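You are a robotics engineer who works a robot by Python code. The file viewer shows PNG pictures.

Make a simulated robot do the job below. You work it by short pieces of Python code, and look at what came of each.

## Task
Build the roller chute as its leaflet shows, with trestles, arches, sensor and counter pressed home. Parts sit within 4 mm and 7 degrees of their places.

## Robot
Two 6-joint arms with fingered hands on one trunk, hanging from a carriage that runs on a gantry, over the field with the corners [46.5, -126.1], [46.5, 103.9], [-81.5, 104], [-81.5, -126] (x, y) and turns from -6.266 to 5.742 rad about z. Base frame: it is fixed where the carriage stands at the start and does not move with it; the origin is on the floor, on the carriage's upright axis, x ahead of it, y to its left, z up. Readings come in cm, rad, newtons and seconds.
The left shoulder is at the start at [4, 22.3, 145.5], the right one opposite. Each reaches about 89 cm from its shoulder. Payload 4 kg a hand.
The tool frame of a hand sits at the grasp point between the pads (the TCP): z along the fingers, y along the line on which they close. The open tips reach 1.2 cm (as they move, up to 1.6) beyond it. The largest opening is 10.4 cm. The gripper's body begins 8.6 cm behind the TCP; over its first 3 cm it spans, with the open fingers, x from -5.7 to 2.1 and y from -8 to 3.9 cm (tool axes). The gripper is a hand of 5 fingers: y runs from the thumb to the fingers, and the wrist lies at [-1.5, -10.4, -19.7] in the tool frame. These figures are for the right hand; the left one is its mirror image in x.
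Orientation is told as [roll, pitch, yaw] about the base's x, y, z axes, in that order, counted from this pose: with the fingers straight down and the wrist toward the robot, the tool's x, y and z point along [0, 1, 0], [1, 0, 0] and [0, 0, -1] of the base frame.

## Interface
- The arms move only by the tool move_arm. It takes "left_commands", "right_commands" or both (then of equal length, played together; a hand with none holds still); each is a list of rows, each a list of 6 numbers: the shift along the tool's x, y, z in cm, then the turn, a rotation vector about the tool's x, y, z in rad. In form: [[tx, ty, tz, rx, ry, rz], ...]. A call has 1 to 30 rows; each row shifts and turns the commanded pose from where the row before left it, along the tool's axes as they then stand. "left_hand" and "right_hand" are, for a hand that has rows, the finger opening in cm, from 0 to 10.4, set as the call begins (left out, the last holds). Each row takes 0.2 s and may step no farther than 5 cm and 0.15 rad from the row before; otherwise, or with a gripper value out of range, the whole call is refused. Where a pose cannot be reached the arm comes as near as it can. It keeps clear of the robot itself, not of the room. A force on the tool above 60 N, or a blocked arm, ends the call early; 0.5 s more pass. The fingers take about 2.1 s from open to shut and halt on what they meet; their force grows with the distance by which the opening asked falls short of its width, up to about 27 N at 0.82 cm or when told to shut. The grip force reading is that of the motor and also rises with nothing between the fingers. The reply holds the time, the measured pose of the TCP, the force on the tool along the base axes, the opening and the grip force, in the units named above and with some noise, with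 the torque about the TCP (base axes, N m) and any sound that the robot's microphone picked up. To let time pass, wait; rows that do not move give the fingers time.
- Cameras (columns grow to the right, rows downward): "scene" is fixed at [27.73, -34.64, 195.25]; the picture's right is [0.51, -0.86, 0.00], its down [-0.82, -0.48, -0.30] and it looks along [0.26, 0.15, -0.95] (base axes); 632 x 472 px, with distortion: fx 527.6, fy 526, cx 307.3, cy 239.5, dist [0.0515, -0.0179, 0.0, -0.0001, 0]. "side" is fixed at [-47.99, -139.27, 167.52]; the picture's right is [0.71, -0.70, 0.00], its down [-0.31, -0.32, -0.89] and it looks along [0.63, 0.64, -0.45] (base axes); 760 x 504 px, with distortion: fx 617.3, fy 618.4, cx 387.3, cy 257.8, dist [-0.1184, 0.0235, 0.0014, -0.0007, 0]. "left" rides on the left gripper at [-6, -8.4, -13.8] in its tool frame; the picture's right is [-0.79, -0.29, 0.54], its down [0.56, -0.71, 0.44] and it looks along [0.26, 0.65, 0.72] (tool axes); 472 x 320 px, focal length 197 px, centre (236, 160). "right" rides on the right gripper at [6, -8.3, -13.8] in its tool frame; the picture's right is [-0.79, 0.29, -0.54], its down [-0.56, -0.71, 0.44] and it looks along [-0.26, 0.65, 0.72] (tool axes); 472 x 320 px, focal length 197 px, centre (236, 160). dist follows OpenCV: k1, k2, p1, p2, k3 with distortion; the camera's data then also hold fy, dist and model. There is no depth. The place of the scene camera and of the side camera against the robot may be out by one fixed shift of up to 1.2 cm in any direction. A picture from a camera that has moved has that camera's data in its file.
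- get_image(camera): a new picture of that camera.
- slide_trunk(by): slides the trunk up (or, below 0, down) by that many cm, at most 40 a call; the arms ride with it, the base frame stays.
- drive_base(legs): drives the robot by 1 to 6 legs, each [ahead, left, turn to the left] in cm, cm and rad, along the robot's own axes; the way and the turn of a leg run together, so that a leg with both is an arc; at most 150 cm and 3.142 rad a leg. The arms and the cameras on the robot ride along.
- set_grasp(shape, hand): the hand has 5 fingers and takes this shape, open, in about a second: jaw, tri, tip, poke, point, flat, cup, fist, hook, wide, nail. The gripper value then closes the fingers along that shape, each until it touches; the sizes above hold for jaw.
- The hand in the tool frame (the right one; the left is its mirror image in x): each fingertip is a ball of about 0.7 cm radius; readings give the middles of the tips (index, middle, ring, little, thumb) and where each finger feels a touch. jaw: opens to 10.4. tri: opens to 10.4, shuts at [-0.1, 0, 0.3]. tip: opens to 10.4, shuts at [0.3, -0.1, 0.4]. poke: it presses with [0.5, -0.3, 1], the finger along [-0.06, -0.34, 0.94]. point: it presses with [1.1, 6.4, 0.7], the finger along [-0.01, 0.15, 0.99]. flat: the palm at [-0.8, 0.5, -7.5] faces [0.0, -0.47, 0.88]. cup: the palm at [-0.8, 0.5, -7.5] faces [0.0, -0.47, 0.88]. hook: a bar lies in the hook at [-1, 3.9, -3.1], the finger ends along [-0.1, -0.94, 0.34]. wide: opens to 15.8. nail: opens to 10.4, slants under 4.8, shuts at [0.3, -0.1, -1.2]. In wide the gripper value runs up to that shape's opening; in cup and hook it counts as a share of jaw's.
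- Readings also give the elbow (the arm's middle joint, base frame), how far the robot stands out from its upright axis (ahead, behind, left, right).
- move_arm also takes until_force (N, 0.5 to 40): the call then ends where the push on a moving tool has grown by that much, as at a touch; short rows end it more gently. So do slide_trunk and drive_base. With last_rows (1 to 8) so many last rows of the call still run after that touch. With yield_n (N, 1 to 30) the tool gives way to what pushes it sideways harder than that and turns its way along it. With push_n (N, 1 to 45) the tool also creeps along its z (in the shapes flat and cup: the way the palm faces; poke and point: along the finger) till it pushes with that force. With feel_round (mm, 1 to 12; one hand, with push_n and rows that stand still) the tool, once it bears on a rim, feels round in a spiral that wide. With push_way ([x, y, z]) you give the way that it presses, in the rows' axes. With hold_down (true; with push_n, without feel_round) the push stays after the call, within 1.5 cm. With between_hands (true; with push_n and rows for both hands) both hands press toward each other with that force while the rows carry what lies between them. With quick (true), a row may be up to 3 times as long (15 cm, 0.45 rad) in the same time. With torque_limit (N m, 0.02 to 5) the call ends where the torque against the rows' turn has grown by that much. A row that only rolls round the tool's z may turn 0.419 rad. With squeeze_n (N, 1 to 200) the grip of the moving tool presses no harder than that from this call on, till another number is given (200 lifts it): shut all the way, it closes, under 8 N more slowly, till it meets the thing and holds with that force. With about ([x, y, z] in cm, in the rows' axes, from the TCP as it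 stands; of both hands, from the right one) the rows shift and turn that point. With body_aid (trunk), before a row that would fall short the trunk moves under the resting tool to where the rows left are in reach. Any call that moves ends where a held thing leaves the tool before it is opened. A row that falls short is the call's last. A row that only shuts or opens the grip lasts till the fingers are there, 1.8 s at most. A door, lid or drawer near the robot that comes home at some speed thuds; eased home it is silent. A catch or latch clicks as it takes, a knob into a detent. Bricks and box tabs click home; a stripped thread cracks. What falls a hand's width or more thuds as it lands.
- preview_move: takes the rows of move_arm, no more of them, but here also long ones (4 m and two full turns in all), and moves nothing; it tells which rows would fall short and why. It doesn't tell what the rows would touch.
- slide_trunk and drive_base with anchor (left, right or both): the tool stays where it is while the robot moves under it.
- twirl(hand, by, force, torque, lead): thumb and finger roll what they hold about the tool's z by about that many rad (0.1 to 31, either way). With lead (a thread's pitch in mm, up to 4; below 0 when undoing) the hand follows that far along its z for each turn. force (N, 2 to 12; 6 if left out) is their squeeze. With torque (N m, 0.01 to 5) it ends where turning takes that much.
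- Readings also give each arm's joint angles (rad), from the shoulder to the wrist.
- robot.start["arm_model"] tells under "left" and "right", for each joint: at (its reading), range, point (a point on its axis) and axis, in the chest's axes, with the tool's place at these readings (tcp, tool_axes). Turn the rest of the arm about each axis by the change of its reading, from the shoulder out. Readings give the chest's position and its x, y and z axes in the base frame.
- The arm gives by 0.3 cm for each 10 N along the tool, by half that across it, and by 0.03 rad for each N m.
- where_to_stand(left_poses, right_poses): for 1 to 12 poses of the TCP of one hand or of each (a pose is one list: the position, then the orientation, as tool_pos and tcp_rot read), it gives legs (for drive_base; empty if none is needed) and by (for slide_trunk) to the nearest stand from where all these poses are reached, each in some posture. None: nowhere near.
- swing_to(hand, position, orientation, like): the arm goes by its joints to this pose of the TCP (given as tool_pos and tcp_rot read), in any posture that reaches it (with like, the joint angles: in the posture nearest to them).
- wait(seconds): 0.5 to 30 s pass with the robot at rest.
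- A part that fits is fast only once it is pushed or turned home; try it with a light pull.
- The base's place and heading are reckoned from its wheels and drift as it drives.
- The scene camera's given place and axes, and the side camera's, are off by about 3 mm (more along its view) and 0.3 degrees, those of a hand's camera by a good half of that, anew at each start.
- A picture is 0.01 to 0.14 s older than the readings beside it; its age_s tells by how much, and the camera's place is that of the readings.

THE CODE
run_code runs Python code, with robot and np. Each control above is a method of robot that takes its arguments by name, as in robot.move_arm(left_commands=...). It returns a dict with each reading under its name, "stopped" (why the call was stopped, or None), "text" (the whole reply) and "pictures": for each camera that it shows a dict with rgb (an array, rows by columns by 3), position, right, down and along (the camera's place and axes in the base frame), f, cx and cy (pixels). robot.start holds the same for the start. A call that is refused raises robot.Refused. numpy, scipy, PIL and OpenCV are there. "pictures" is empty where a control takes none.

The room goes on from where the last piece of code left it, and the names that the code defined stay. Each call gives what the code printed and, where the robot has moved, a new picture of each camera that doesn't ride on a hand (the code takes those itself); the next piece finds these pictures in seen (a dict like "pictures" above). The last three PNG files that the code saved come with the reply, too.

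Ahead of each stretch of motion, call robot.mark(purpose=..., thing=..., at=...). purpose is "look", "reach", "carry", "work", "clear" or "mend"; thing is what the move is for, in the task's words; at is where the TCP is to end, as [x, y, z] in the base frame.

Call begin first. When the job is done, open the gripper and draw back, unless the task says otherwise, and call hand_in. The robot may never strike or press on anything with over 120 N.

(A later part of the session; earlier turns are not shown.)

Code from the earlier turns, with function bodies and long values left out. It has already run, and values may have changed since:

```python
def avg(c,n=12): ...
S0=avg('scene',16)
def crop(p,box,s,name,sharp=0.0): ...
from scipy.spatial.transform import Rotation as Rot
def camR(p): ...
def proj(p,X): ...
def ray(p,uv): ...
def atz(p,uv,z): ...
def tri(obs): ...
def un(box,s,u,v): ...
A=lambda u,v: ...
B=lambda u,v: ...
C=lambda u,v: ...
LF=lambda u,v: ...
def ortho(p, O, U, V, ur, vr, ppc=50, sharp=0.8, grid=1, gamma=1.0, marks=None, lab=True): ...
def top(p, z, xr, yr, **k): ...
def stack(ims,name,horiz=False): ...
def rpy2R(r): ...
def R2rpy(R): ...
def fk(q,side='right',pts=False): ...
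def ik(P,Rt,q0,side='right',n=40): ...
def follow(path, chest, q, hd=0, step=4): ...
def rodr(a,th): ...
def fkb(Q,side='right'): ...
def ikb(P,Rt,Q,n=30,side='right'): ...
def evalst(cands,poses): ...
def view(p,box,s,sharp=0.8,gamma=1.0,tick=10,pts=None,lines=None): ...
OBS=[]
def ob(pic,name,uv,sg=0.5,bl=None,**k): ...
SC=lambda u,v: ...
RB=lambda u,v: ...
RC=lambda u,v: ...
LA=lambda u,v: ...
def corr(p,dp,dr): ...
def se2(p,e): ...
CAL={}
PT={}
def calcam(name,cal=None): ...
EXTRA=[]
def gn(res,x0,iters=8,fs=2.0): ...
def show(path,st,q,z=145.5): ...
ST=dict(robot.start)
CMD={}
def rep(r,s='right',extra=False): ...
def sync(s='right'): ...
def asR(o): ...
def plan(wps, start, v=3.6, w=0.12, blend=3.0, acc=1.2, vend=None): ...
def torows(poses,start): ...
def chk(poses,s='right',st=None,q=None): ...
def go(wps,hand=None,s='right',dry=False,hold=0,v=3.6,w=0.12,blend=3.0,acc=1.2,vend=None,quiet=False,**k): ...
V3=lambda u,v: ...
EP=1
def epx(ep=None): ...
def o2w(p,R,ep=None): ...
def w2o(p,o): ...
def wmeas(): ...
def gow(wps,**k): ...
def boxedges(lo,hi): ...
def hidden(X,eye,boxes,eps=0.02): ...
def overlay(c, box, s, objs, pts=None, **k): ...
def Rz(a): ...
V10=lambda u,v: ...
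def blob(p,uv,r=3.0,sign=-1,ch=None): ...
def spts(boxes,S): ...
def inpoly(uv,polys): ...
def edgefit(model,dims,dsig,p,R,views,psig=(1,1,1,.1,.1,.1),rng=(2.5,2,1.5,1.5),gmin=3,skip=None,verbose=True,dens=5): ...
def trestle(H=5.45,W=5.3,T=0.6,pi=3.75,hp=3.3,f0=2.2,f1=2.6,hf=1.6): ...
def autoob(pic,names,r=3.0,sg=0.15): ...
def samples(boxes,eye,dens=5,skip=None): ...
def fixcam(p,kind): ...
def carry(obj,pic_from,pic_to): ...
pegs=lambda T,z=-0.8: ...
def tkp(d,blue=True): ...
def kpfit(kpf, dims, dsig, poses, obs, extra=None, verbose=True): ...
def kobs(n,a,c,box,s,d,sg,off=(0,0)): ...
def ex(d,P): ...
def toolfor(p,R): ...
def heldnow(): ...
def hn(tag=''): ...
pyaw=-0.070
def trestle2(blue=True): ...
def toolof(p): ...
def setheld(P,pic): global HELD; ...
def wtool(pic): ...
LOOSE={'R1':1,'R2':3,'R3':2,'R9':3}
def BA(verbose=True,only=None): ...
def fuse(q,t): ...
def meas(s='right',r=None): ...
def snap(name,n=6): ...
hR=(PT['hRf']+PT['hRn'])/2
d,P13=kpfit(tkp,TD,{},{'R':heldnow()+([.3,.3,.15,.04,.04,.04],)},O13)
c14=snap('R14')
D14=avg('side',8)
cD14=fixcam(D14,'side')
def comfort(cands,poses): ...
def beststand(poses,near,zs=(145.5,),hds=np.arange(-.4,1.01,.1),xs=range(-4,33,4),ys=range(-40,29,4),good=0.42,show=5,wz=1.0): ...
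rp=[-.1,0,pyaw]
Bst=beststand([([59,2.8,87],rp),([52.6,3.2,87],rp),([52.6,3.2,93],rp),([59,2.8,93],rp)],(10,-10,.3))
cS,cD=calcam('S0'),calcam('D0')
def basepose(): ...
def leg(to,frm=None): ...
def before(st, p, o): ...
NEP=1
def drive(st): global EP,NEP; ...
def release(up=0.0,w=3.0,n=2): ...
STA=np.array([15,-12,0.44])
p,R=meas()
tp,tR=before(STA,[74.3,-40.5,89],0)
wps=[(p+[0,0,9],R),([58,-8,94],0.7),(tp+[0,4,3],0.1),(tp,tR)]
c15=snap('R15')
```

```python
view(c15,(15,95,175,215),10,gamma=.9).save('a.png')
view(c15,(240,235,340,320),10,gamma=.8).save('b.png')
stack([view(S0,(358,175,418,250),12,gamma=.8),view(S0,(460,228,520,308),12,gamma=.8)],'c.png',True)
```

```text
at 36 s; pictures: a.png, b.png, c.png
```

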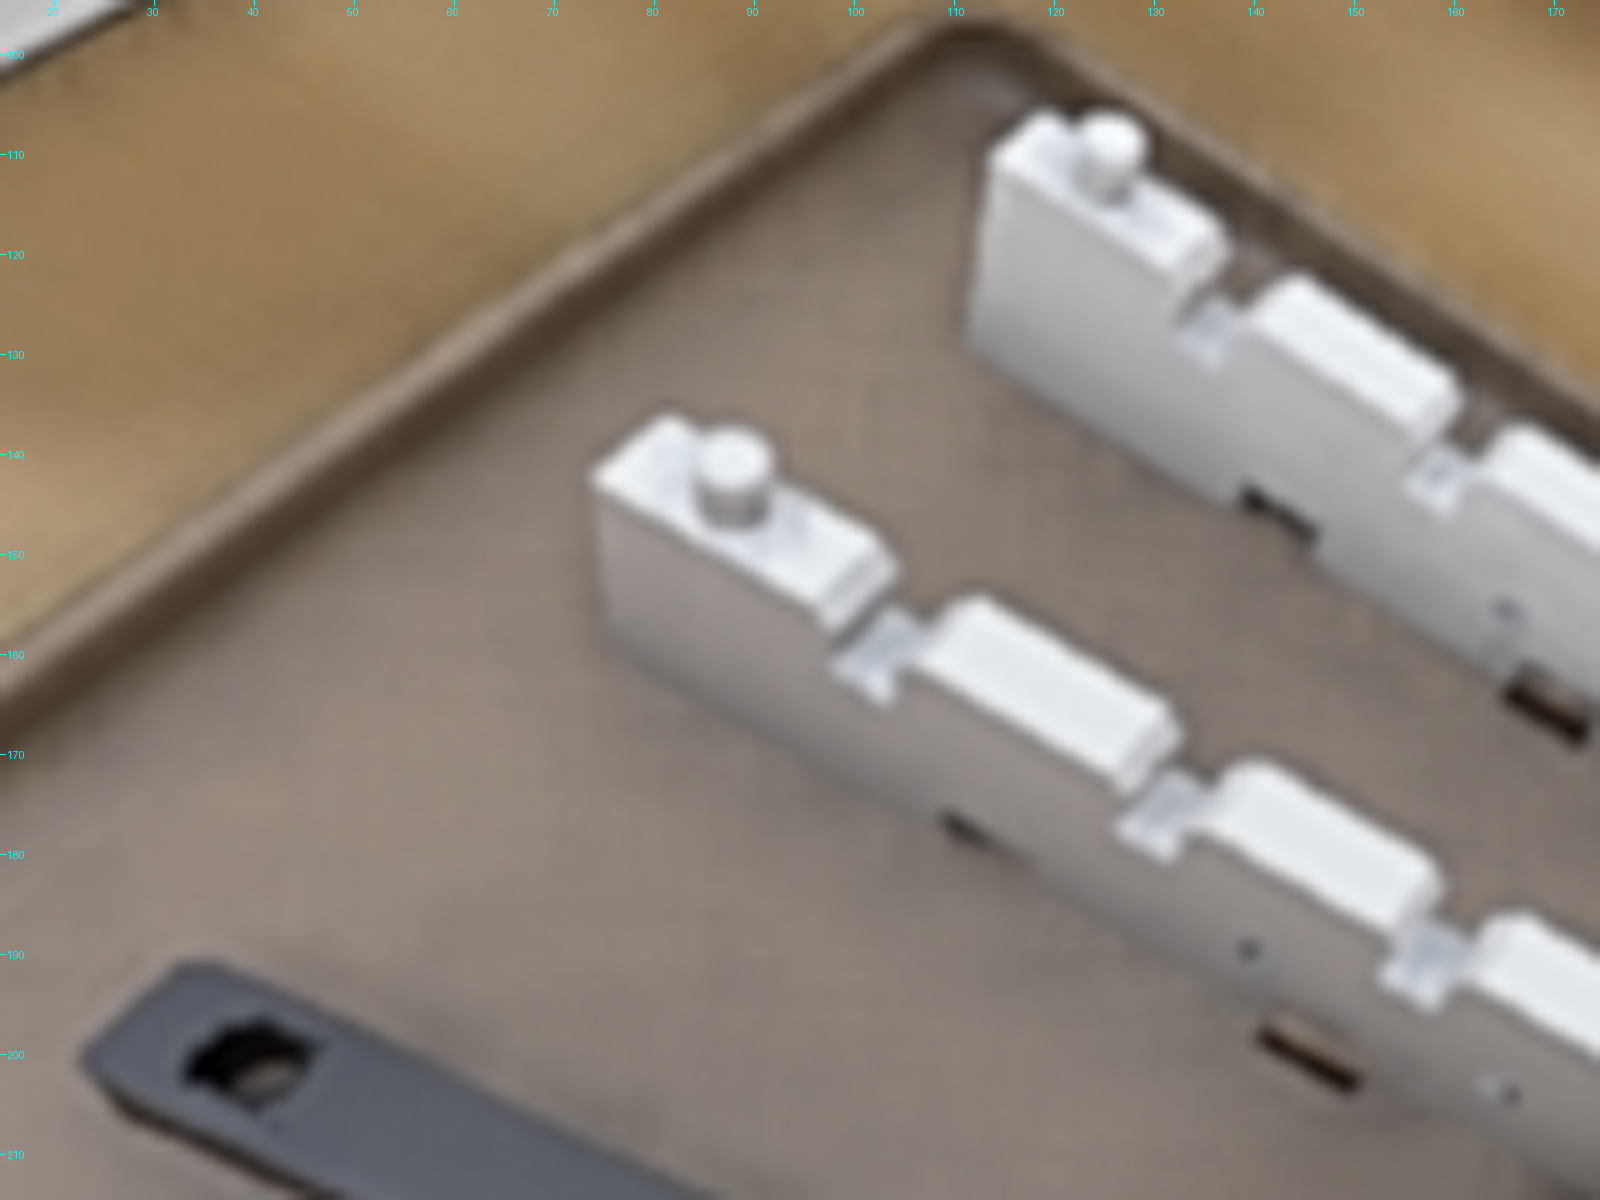

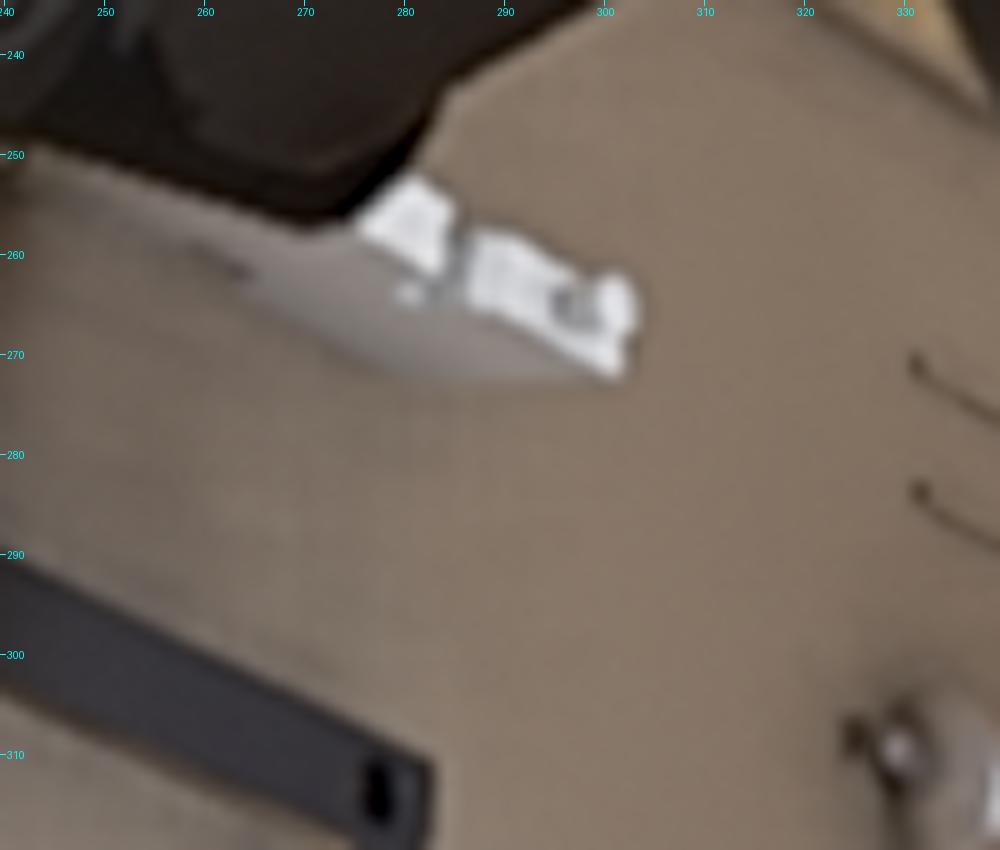

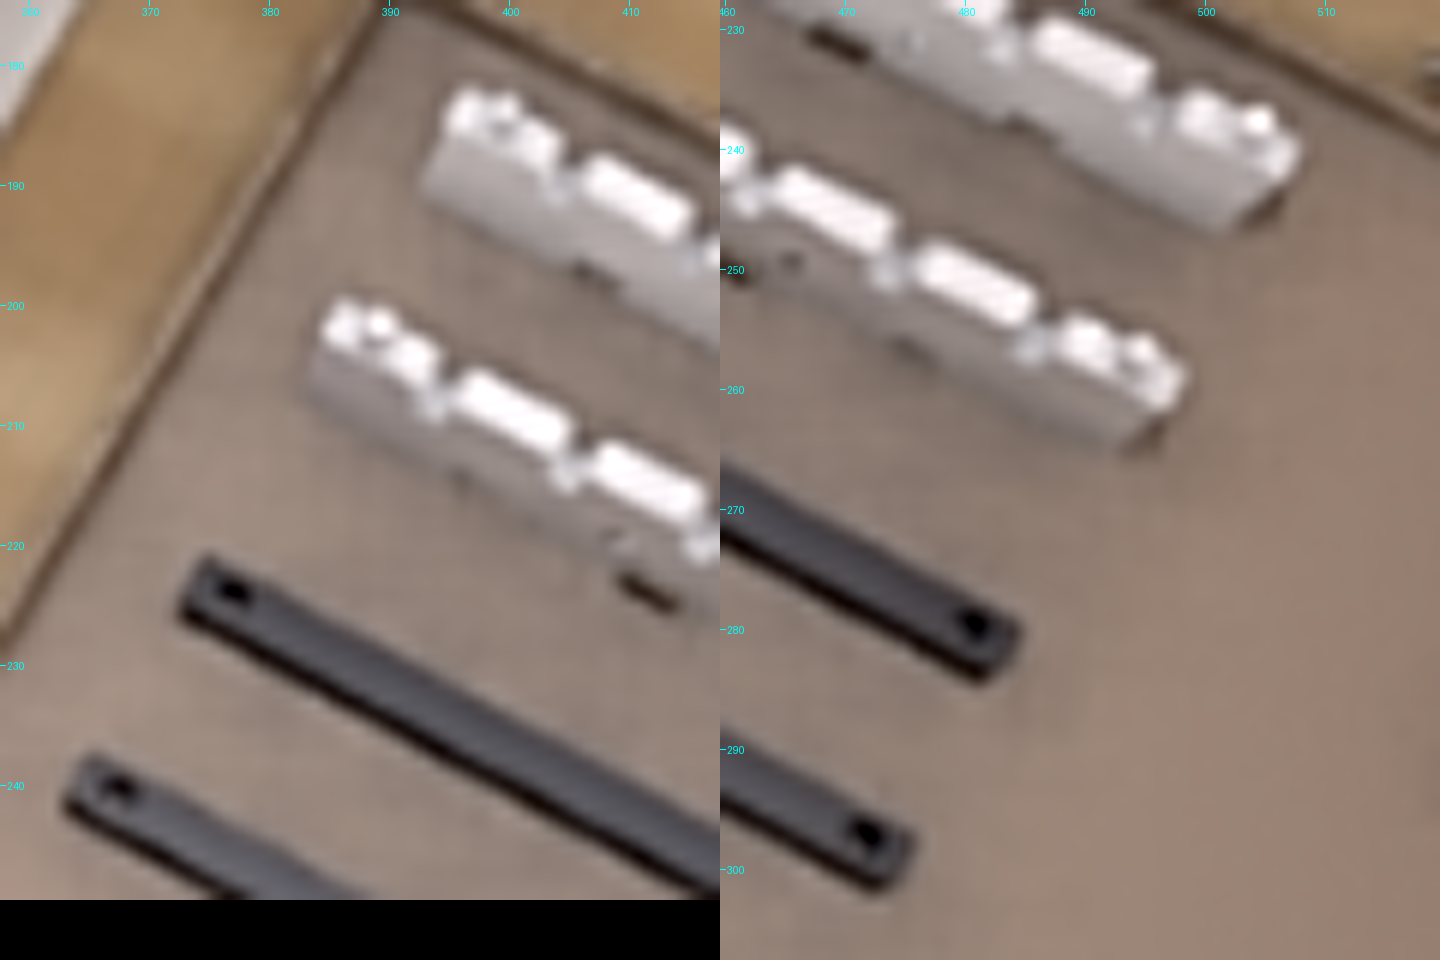

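```python
a_=lambda u,v: un((15,95),10,u,v); b_=lambda u,v: un((240,235),10,u,v); s1_=lambda u,v: un((358,175),12,u,v); s2_=lambda u,v: un((460,228),12,u-720,v)
for n,l in [('r1L',[('R15',a_(735,457)),('S0',s1_(381,323)),('D0',B(585,96))]),('r2L',[('R15',a_(1112,138)),('S0',s1_(506,105)),('D0',B(651,64))]),('r1R',[('R15',b_(620,300)),('S0',s2_(1141,350)),('D0',B(993,279))]),
  ('r2R',[('S0',s2_(1259,120)),('D0',B(1061,243))]),('lfootR',[('R15',V3(288,177))]),('s2R',[('R15',b_(378,793)),('S0',s2_(974,622))]),('s2L',[('R15',a_(252,1063)),('S0',s1_(233,594))])]:
    for pic,uv in l: ob(pic,n,uv,0.3)
LOOSE['R15']=1
EXTRA.append(lambda pt,cal:[(pt[n][2]-pt['r1L'][2])/0.02 for n in('r2L','r1R','r2R')]+[(pt['s2R'][2]-pt['s2L'][2])/.02,(pt['kn'][2]-pt['kf'][2])/.02])
BA(verbose=False); print(CAL['ep2'],CAL['ep1']); 
for n in('r1L','r1R','r2L','r2R','s2L','s2R','lfootR'): print(n,PT[n],' '.join('%s(%.1f,%.1f)'%(o[0],*(proj(calcam(o[0]),PT[n])[0]-o[2])) for o in OBS if o[1]==n))
c15=calcam('R15'); cS,cD=calcam('S0'),calcam('D0')
def rkp(d,a=None):
    L,T,H,P=d['L'],d['T'],d['H'],d['P']
    k=dict(pinL=[0,d['py'],H+d['ph']],pinR=[0,-d['py'],H+d['ph']],NLt=[-T,L,H],FLt=[T,L,H],NRt=[-T,-L,H],FRt=[T,-L,H],NLb=[-T,L,0],NRb=[-T,-L,0],
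      nLl=[-T,d['ny']+d['nw'],0],nLr=[-T,d['ny']-d['nw'],0],nL=[-T,d['ny'],d['nh']],nR=[-T,-d['ny'],d['nh']])
    for i in range(9): k['s%d'%i]=[-T,(4-i)*P,H-d['sd']]
    return k
RD0=dict(L=13.65,T=.4,H=3.3,P=2.79,py=12.8,ph=.8,ny=9.8,nw=.55,nh=.6,sd=1.0)
Or=kobs('a',0,c15,(15,95),10,dict(pinL=(735,457),NLt=(588,475),FLt=(668,412),NLb=(612,652),s0=(860,685),s1=(1143,843),s2=(1408,990)),.3)+kobs('a',0,c15,(240,235),10,dict(pinR=(620,300),NRt=(622,385),NRb=(435,388)),.4)
Or+=kobs('b',0,c15,(15,95),10,dict(pinL=(1112,138),NLt=(986,156),FLt=(1045,108),NLb=(965,343),s0=(1197,358),s1=(1428,503),nL=(1284,508)),.35)
Or+=kobs('a',0,cS,(358,175),12,dict(pinL=(381,323),NLt=(317,340),FLt=(340,295)),.3)+kobs('b',0,cS,(358,175),12,dict(pinL=(506,105),NLt=(441,125),FLt=(463,83),NLb=(418,192),nL=(603,270)),.3)
Or+=kobs('a',0,cS,(460,228),12,dict(pinR=(1141,350),NRt=(1168,416),FRt=(1191,375)),.3,(720,0))+kobs('b',0,cS,(460,228),12,dict(pinR=(1259,120),NRt=(1283,186),FRt=(1305,146),NRb=(1222,237),nR=(1035,125)),.3,(720,0))
Or+=kobs('a',0,cD,(320,240),6,dict(pinL=(585,96),pinR=(993,279),NRb=(1000,363),NLb=(568,167)),.35)+kobs('b',0,cD,(320,240),6,dict(pinL=(651,64),pinR=(1061,243),NRb=(1063,325)),.35)
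RD,PR=kpfit(rkp,RD0,dict(L=.2,T=.1,H=.3,P=.03,py=.2,ph=.3,ny=.1,nh=.3,sd=.3),{'a':(np.array([74.12,-40.53,80.45]),Rz(0),[1,1,1,.001,.002,.02]),'b':(np.array([79.12,-40.53,80.45]),Rz(0),[1,1,1,.001,.002,.02])},Or,lambda d,P:np.array([(P['a'][0][2]-P['b'][0][2])/.02]))
def rail():
    d=RD;L,T,H,P=d['L'],d['T'],d['H'],d['P']; b=[]; ys=[-L,-d['ny']-.5,-d['ny']+.5,d['ny']-.5,d['ny']+.5,L]
    b.append(([-T,-L,d['nh']],[T,L,H-d['sd']]))
    for i in(0,2,4): b.append(([-T,ys[i],0],[T,ys[i+1],d['nh']]))
    e=[-L]+[v for i in range(-4,5) for v in(i*P-.28,i*P+.28)]+[L]
    for i in range(10): b.append(([-T,e[2*i],H-d['sd']],[T,e[2*i+1],H]))
    for s in(-1,1): b.append(([-.2,s*d['py']-.2,H],[.2,s*d['py']+.2,H+d['ph']]))
    return b
overlay(c15,(60,95,320,290),6,[(rail(),)+PR['a'],(rail(),)+PR['b']]).save('a.png')
print(wmeas()[0])
```

```text
cost 66.6 dof 139
[0.07 0.05 0.  ] [-0.01 -0.    0.  ]
r1L [ 74.04 -27.81  84.7 ] R15(0.0,0.0) S0(-0.1,-0.2) D0(0.0,0.4)
r1R [ 74.11 -53.27  84.7 ] R15(-0.2,0.2) S0(0.2,-0.1) D0(0.1,-0.4)
r2L [ 79.05 -27.77  84.71] R15(0.1,-0.1) S0(-0.2,0.0) D0(0.1,0.5)
r2R [ 79.1  -53.32  84.7 ] S0(0.2,0.1) D0(-0.2,-0.5)
s2L [ 69.01 -27.84  81.67] R15(0.0,-0.0) S0(-0.0,0.1)
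s2R [ 69.06 -53.3   81.67] R15(0.1,-0.1) S0(-0.2,0.2)
lfootR [ 86.19 -19.28  80.45] S0(0.2,-0.3) D0(0.2,-0.1) R0(0.2,0.1) R15(-0.1,0.0)
{'L': (13.7, 0.02), 'T': (0.44, 0.01), 'H': (3.29, 0.04), 'P': (2.82, 0.01), 'py': (12.76, 0.02), 'ph': (0.83, 0.04), 'ny': (9.81, 0.03), 'nh': (0.59, 0.08), 'sd': (1.01, 0.05)}
a [ 74.06 -40.57  80.61] [-0.0003, -0.0006, 0.0013] sd [0.019, 0.012, 0.045, 0.001, 0.002, 0.001]
b [ 79.   -40.57  80.61] [0.0001, 0.0001, 0.0005] sd [0.028, 0.014, 0.048, 0.001, 0.002, 0.001]
a/pinL(0.1,0.0) a/NLt(-0.1,0.1) a/FLt(0.1,-0.0) a/NLb(-0.5,-0.4) a/s0(-0.0,-0.1) a/s1(0.2,0.2) a/s2(0.2,0.5) a/pinR(0.3,0.7) a/NRt(0.1,-0.3) a/NRb(-0.5,0.2) b/pinL(0.2,0.3) b/NLt(0.2,0.2) b/FLt(0.1,0.4) b/NLb(-0.3,-0.4) b/s0(-0.3,-0.3) b/s1(-0.0,0.0) b/nL(0.2,0.1) a/pinL(-0.1,-0.2) a/NLt(0.1,-0.7) a/FLt(0.0,-0.0) b/pinL(-0.1,0.3) b/NLt(0.1,-0.4) b/FLt(0.1,0.1) b/NLb(-0.2,-0.3) b/nL(-0.2,0.0) a/pinR(0.4,0.1) a/NRt(0.1,-0.5) a/FRt(-0.2,-0.5) b/pinR(0.2,0.4) b/NRt(0.0,-0.2) b/FRt(-0.2,-0.2) b/NRb(-0.2,-0.2) b/nR(0.2,-0.0) a/pinL(0.0,0.3) a/pinR(0.2,-0.4) a/NRb(-0.3,0.4) a/NLb(-0.7,0.1) b/pinL(0.1,0.5) b/pinR(-0.4,-0.5) b/NRb(-0.1,0.4) cost 52.4
[ 74.01 -40.4   88.88]
at 36 s; pictures: a.png
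```

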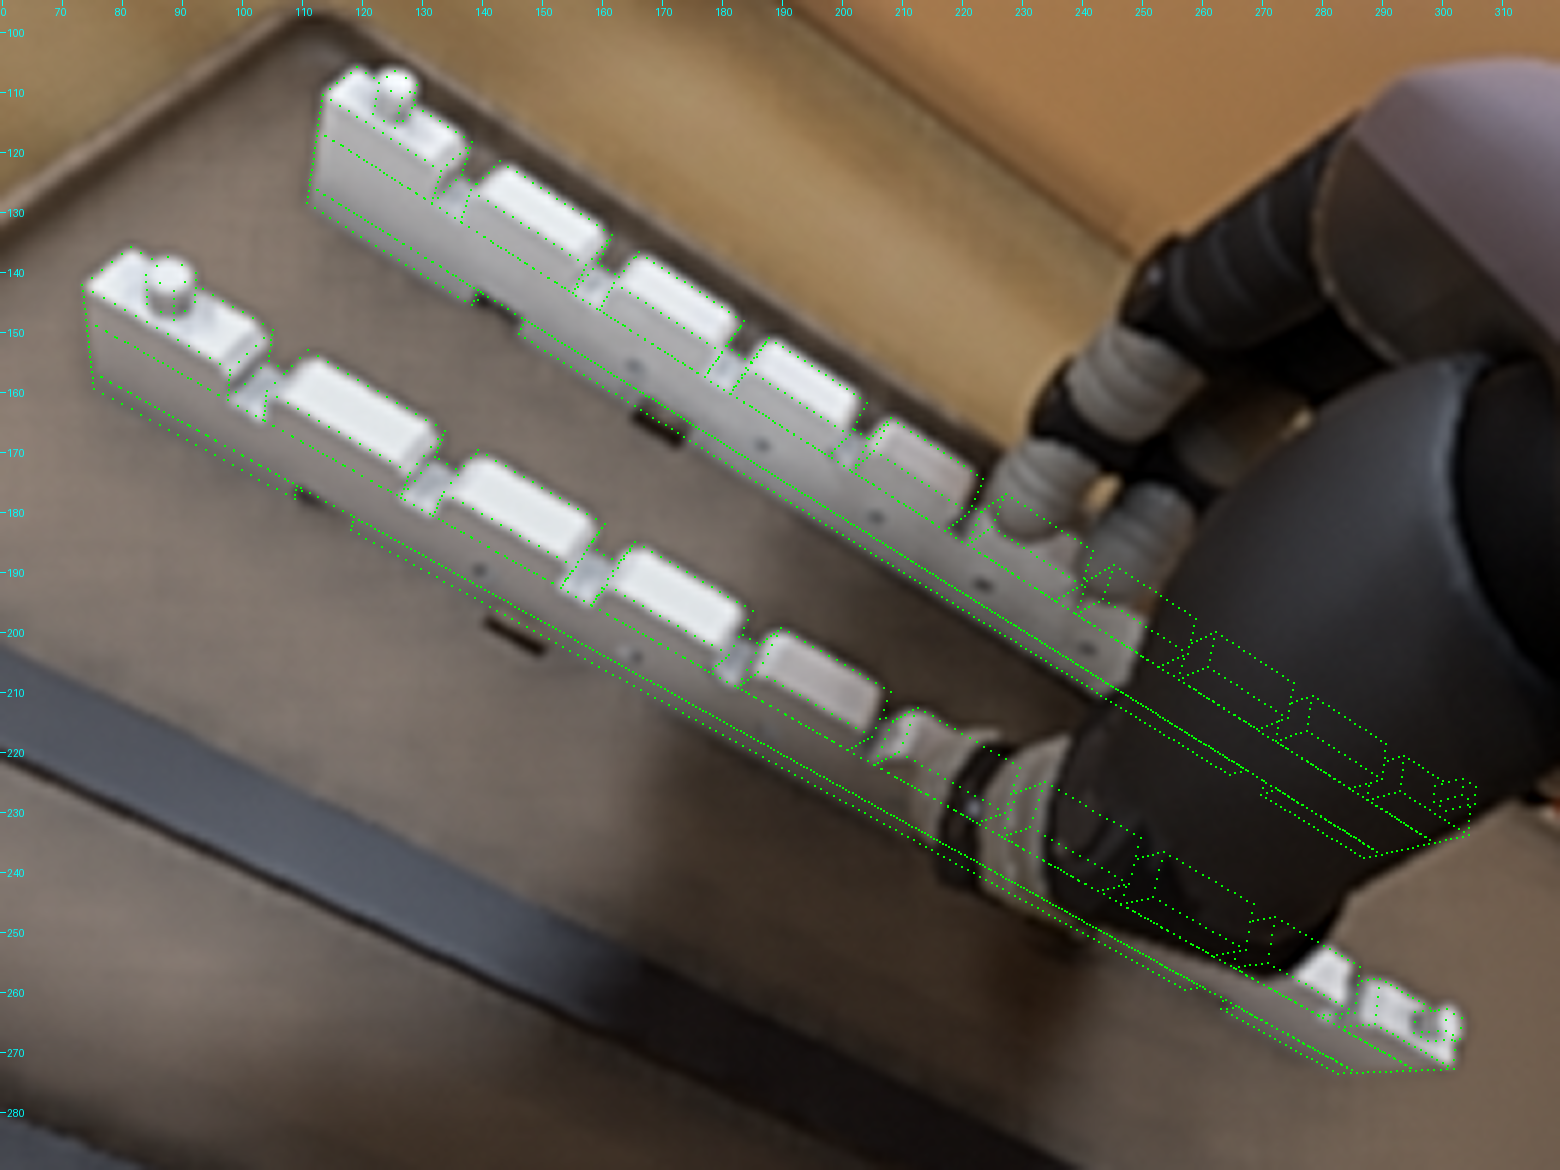

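```python
CMD['right']=w2o(*wtool('R15'))
gow([([74.2,-40.5,82.6],0.015)],v=2.5,acc=1.0,vend=0.5,hold=1)
r=robot.move_arm(right_commands=[[0]*6],right_hand=0.0,squeeze_n=18); rep(r); print(r['right_fingertips'])
c16=snap('R16')
overlay(c16,(50,50,360,290),5,[(rail(),)+PR['a']]).save('a.png')
```

```text
t 37.9 stop None pos [73.96, -40.74, 82.73] rot [-0.005, 0.003, 0.014] F [0.4, 0.2, 0.6] T [-0.01, -0.01, -0.01] w 3.06 g 0.0 q [-0.09  0.45  1.27  0.17 -0.6   0.48]
    right joints allow a turn about the tool's z of [1.92, -1.396]
   err mm [-0.56 -0.81  1.83] mrad [-4.65  1.46  2.64]
t 39.8 stop None pos [73.99, -40.71, 82.72] rot [-0.003, 0.001, 0.014] F [1.0, -0.3, 0.2] T [0.0, -0.01, -0.01] w 0.32 g 18.5 q [-0.09  0.44  1.26  0.17 -0.6   0.48]
    right_mean force [0.19, -0.01, 0.04]
    right_touch [[0.58, 0.26, 0.57], [-1.0, 0.25, 0.26], None, None, [0.01, -0.57, 0.14]]
    right joints allow a turn about the tool's z of [1.92, -1.396]
[[0.52, 0.6, 0.38], [-0.99, 0.54, 0.24], [-2.61, -0.64, -5.98], [-4.14, -0.99, -6.56], [-0.03, -1.14, 0.24]]
at 40 s; pictures: scene, side, a.png
```

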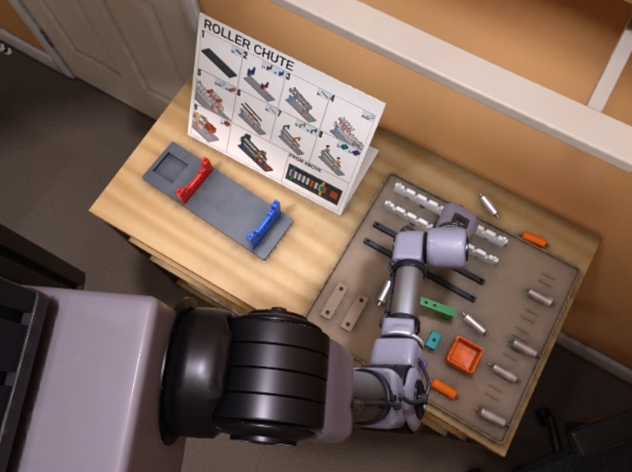

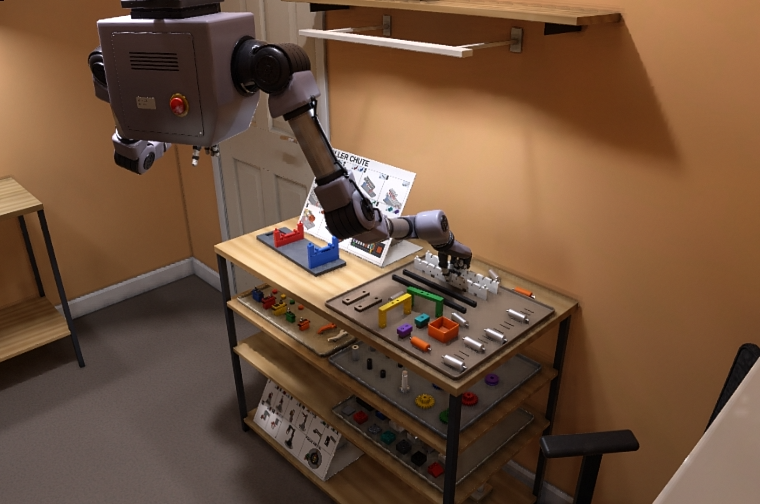

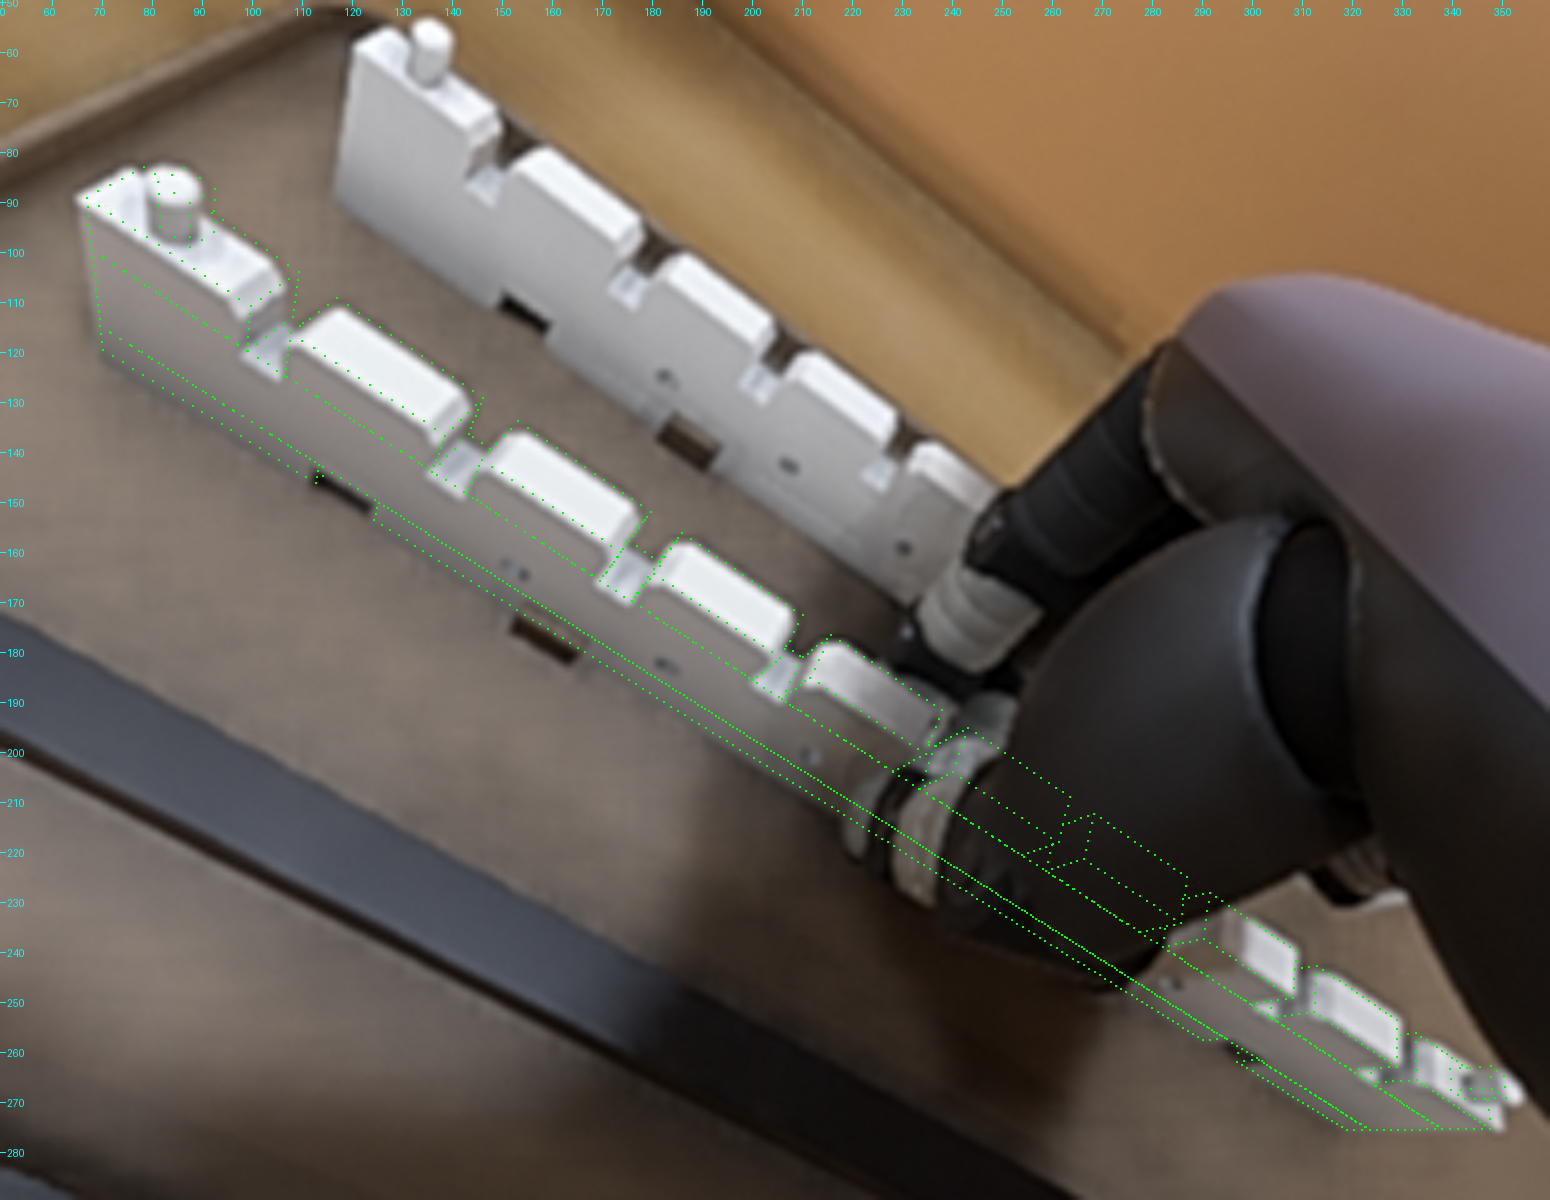

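```python
hB=(PT['hBf']+PT['hBn'])/2; hR=(PT['hRf']+PT['hRn'])/2; d=hR-hB; pyaw=float(np.arctan2(-d[0],d[1])); print(hB,hR,pyaw,np.linalg.norm(d))
PO=(hB+hR)/2; RP=Rz(pyaw); SL=np.arctan2(1.97,19.48); RS=RP@Rot.from_euler('x',-SL).as_matrix()
def pl(x,y,z): return PO+RP@np.array([x,y,z],float)
BARZ=(7.4+5.43)/2-2.15
def railseat(side,dx=0,dy=0,dz=0): return pl(side*3.15+dx,0,BARZ-0.4)+RS@np.array([0,dy,0.4-RD['nh']])+[0,0,dz],RS
print(railseat(1)[0],railseat(-1)[0])
setheld(PR['a'],'R16')
for st in [(4,18,.44),(2,16,.44),(0,14,.44),(6,20,.44)]:
    print(st,comfort(np.array([st+(145.5,)]),[(toolfor(*railseat(s,dz=z))[0],[-.1,0,pyaw]) for s in(1,-1) for z in(0,7)]))
robot.mark(purpose='carry',thing='rail',at=list(toolfor(*railseat(1))[0]))
STB=np.array([3,15,0.44]); sync(); pw,Rw=wmeas()
tR=toolfor(*railseat(1))[1]
gow([(pw+[0,0,4.5],Rw),([66.5,-34,94],tR)],v=3.2,acc=0.8,blend=2.5)
c17=snap('R17'); overlay(c17,(50,50,380,290),4,[(rail(),)+heldnow()]).save('a.png')
```

```text
[55.13 -6.71 81.41] [56.45 12.73 81.41] -0.06828056602672371 19.48527787212656
[58.93  2.77 85.09] [52.65  3.2  85.09]
(4, 18, 0.44) [[0.49 0.51 0.42 0.42]]
(2, 16, 0.44) [[0.46 0.48 0.39 0.38]]
(0, 14, 0.44) [[0.44 0.44 0.36 0.35]]
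(6, 20, 0.44) [[0.53 0.56 0.45 0.46]]
t 42.3 stop None pos [66.52, -34.08, 94.0] rot [-0.102, 0.008, -0.054] F [0.0, -0.1, -1.0] T [-0.03, -0.04, 0.01] w 0.25 g 17.7 q [-0.31  0.34  1.91 -0.15 -1.12  0.68]
    right_touch [[0.69, 0.13, 0.42], [-0.98, 0.16, 0.3], None, None, [0.02, -0.66, 0.2]]
    right joints allow a turn about the tool's z of [1.745, -2.443]
   err mm [0.4  0.18 0.4 ] mrad [ 2.06  2.93 -1.76]
at 42 s; pictures: scene, side, a.png
```

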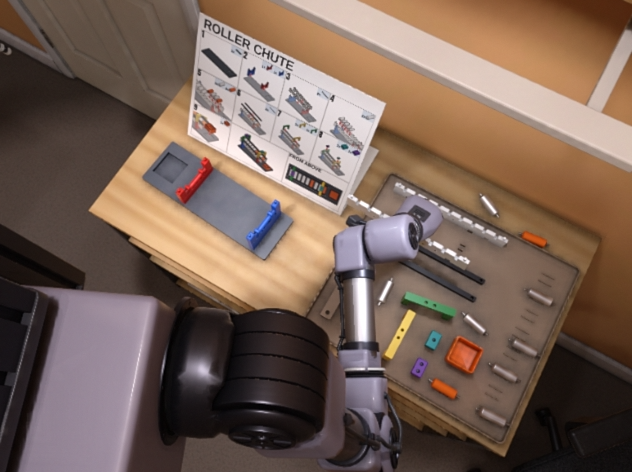

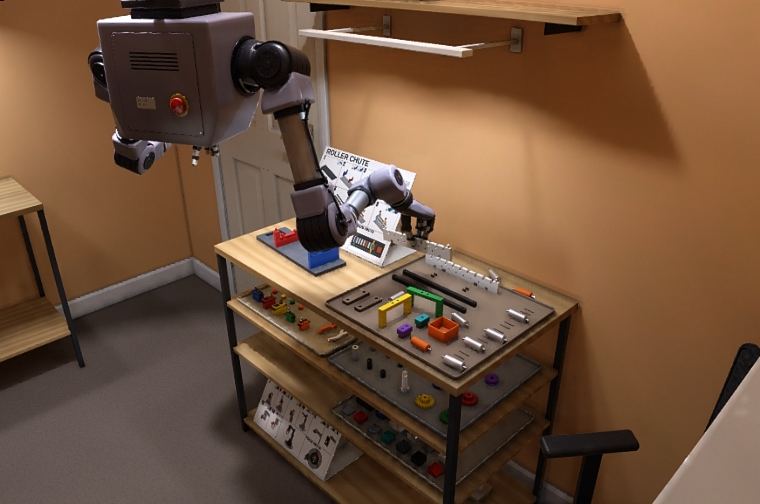

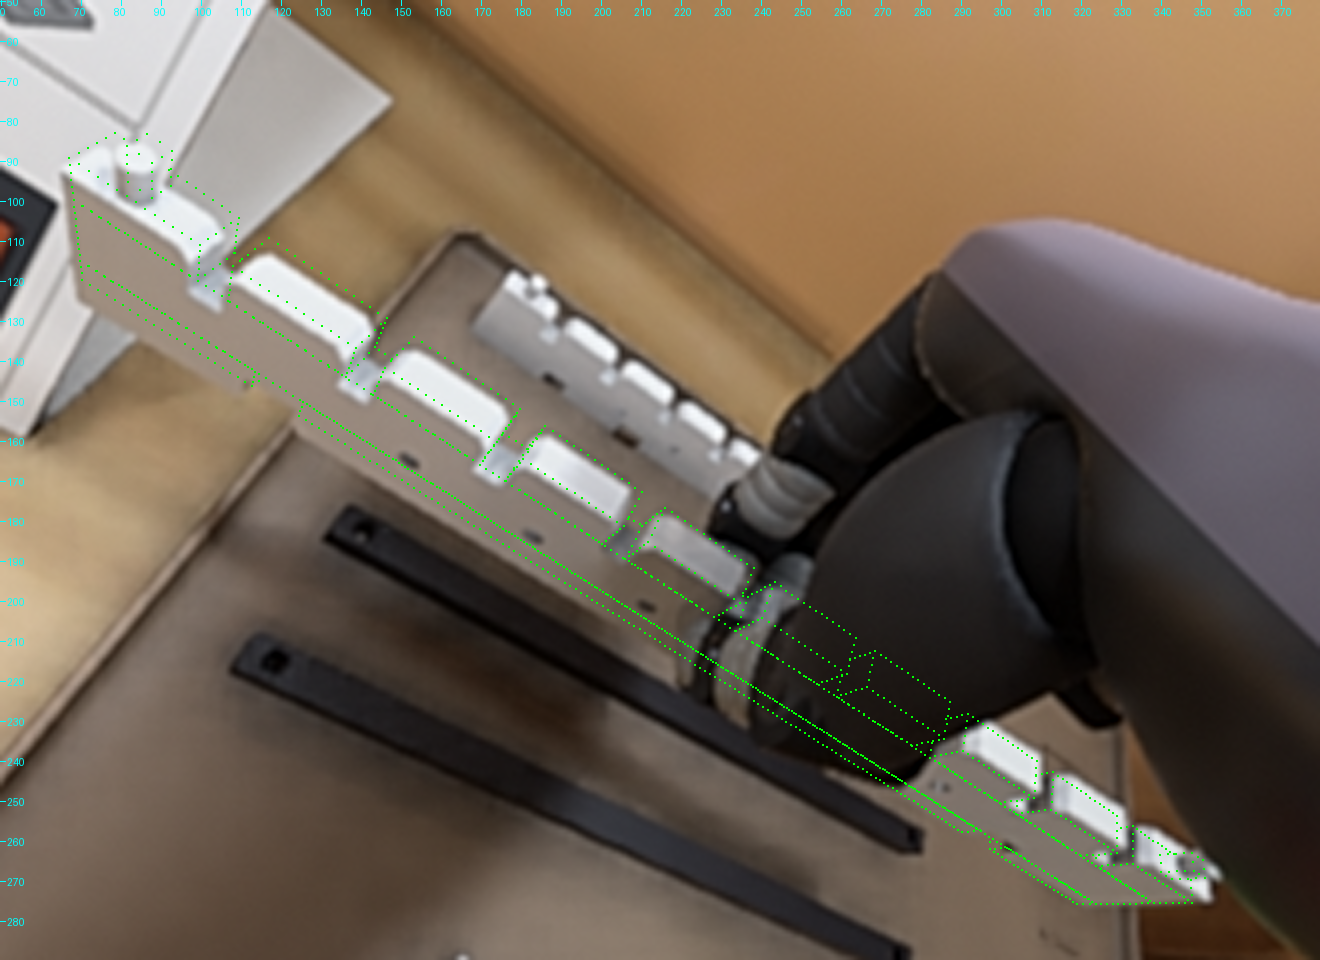

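```python
STB=np.array([4,18,0.44]); drive(STB)
tp,tR=toolfor(*railseat(1,dx=-0.3,dz=3.6)); pw,Rw=wmeas(); print(pw,tp)
gow([(tp+[0,0,2.0],tR),(tp,tR)],v=2.5,acc=0.9,vend=0.5,blend=1.8,hold=2); hn()
c18=snap('R18'); S18=avg('scene',8); D18=avg('side',8)
TRS=lambda:[(trestle2(True),hB,RP),(trestle2(False),hR,RP)]
overlay(c18,(20,50,380,320),4,TRS()).save('a.png')
stack([overlay(fixcam(S18,'scene'),(165,135,305,265),6,[(rail(),)+heldnow()]),overlay(fixcam(D18,'side'),(260,195,360,285),8,[(rail(),)+heldnow()])],'b.png',True)
```

```text
t 44.6 stop None pos [55.31, -3.91, 93.89] rot [-0.101, 0.009, -0.052] F [0.5, -0.8, -0.7] T [0.02, 0.02, 0.0] w 0.25 g 17.6 q [-0.31  0.34  1.91 -0.14 -1.12  0.68]
    right_touch [[0.55, 0.24, 0.36], [-1.01, 0.13, 0.21], None, None, [0.01, -0.6, 0.25]]
base [ 3.74 18.22  0.44]
[55.35 -3.84 93.99] [58.77  3.02 90.84]
t 46.3 stop None pos [58.86, 3.01, 90.85] rot [-0.104, 0.001, -0.053] F [-0.2, -0.3, -0.6] T [0.01, -0.01, -0.01] w 0.09 g 17.8 q [-0.11  0.12  1.67 -0.32 -1.06  0.59]
    right_mean force [-0.55, 0.05, -0.63]
    right_touch [[0.58, 0.04, 0.4], [-1.02, 0.13, 0.4], None, None, [-0.04, -0.62, 0.22]]
    right joints allow a turn about the tool's z of [2.269, -2.793]
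   err mm [0.86 1.38 0.52] mrad [ 0.13 -3.93  1.3 ]
 held [58.73  2.93 88.74] [-0.1004, -0.0039, -0.067]
at 46 s; pictures: scene, side, a.png, b.png
```

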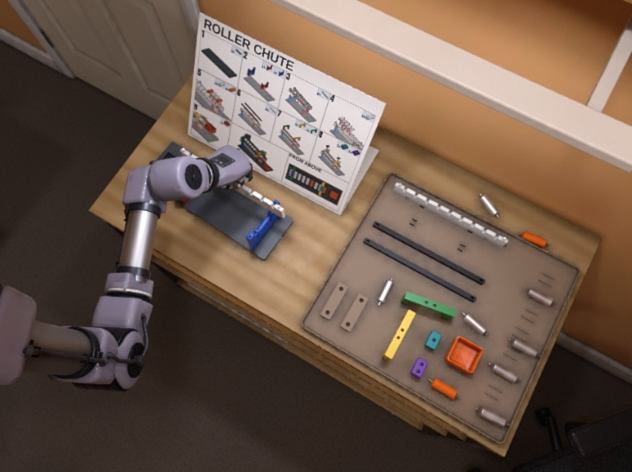

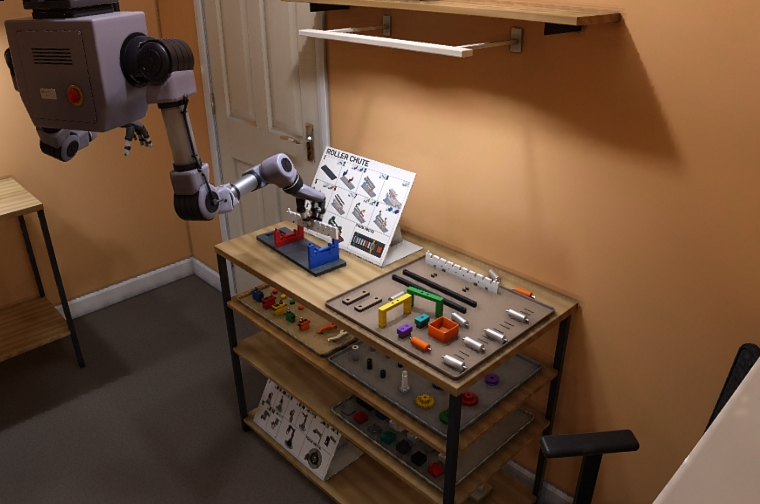

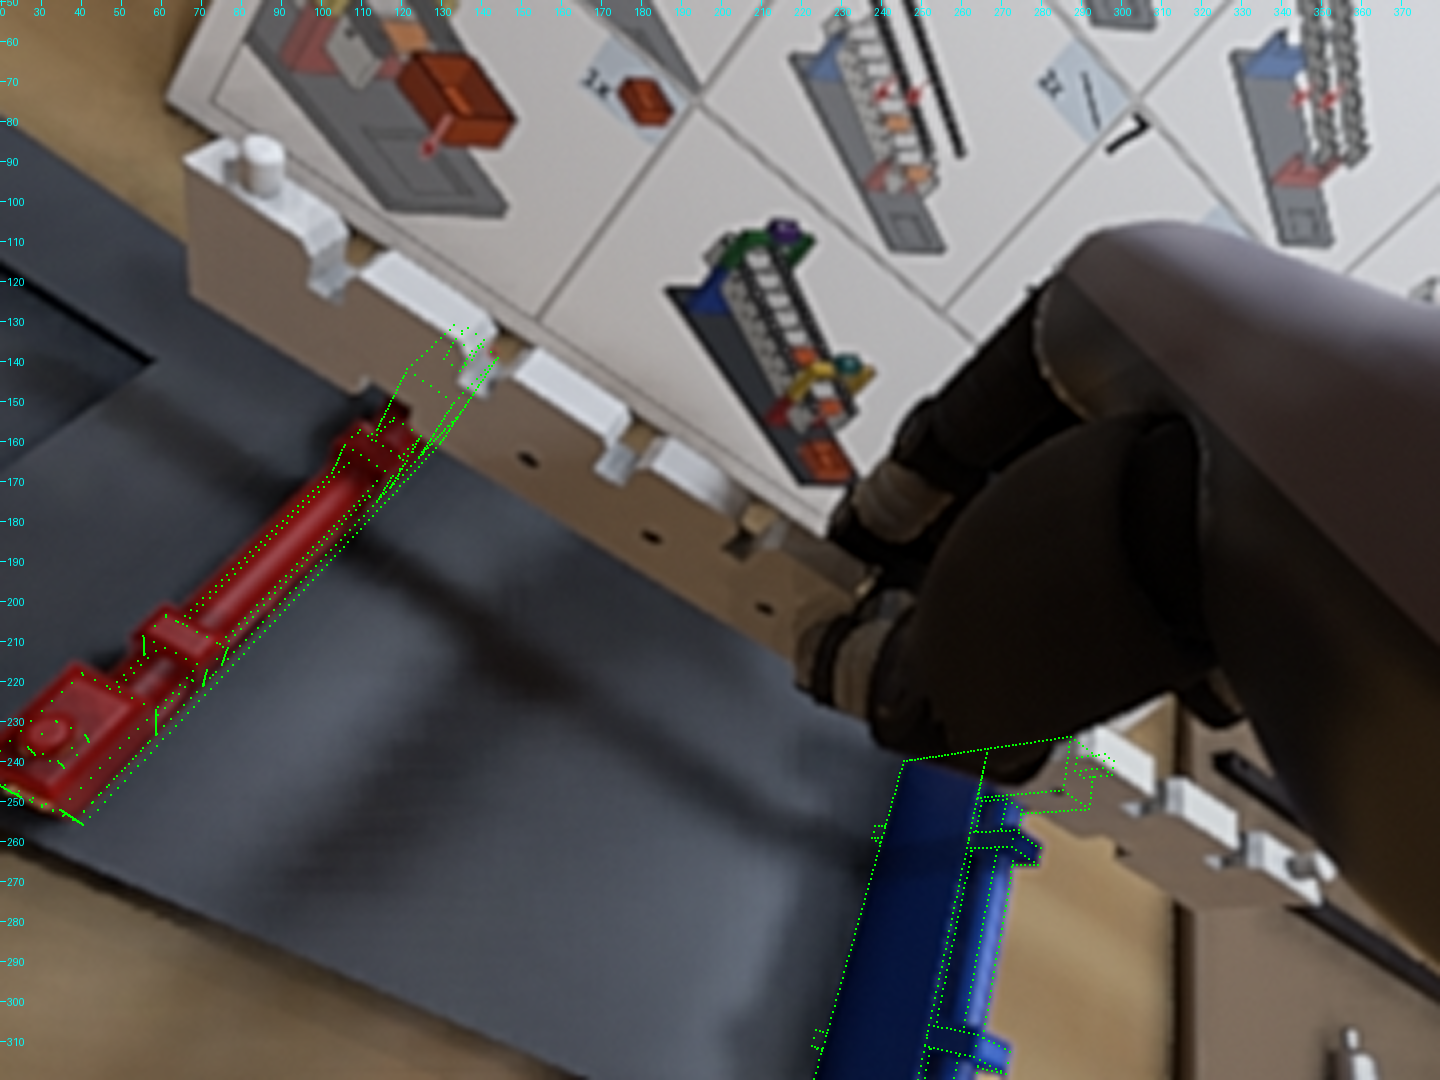

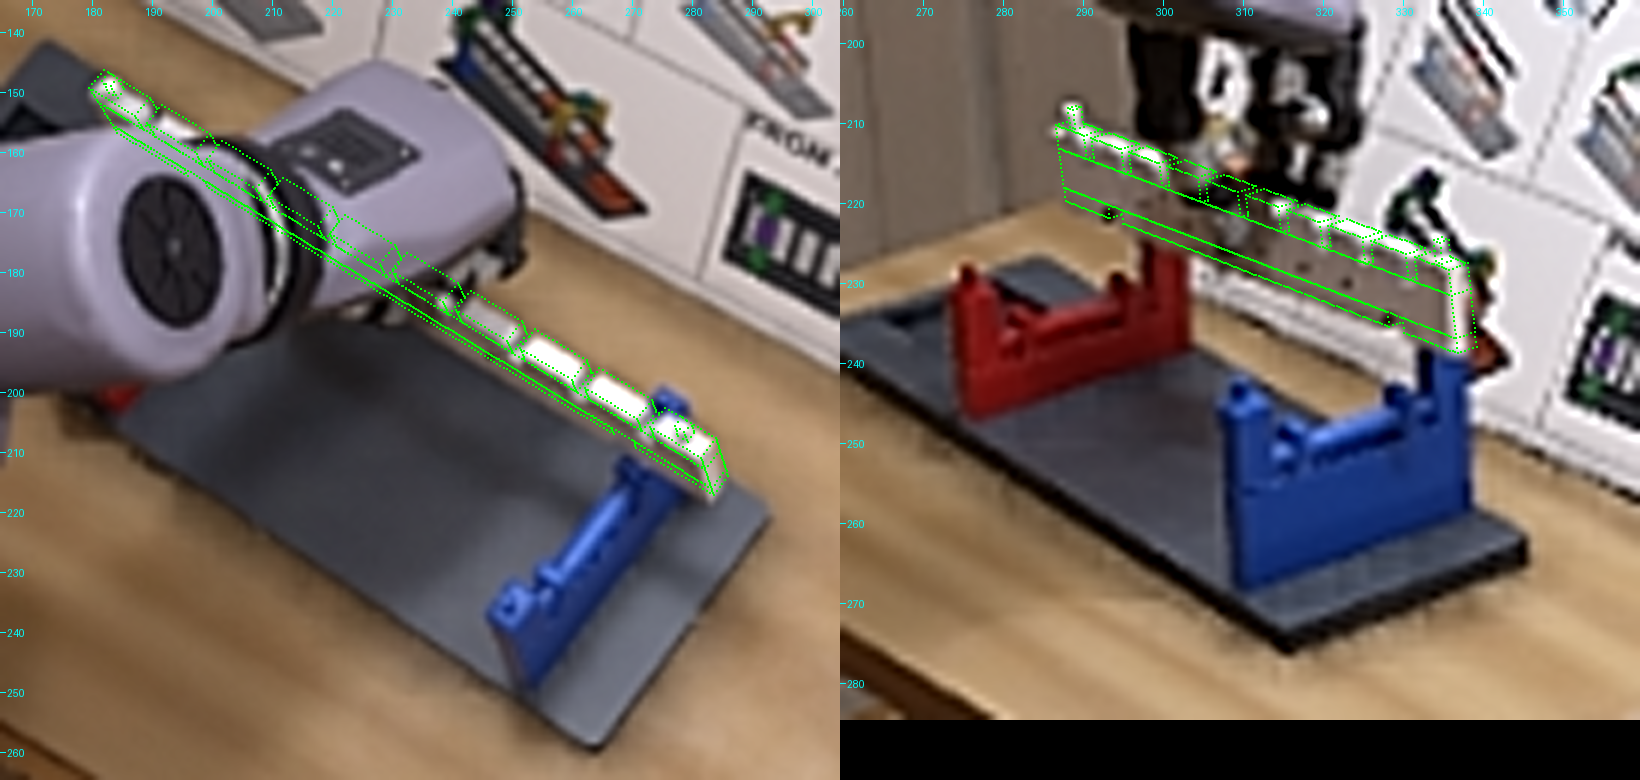

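```python
view(c18,(10,65,170,265),7,gamma=.6).save('a.png')
view(c18,(220,220,370,320),9,gamma=.6).save('b.png')
stack([view(fixcam(S18,'scene'),(172,138,202,168),16,gamma=.9),view(fixcam(S18,'scene'),(262,192,292,222),16,gamma=.9),view(S0,(145,140,195,190),10)],'c.png',True)
```

```text
at 46 s; pictures: a.png, b.png, c.png
```

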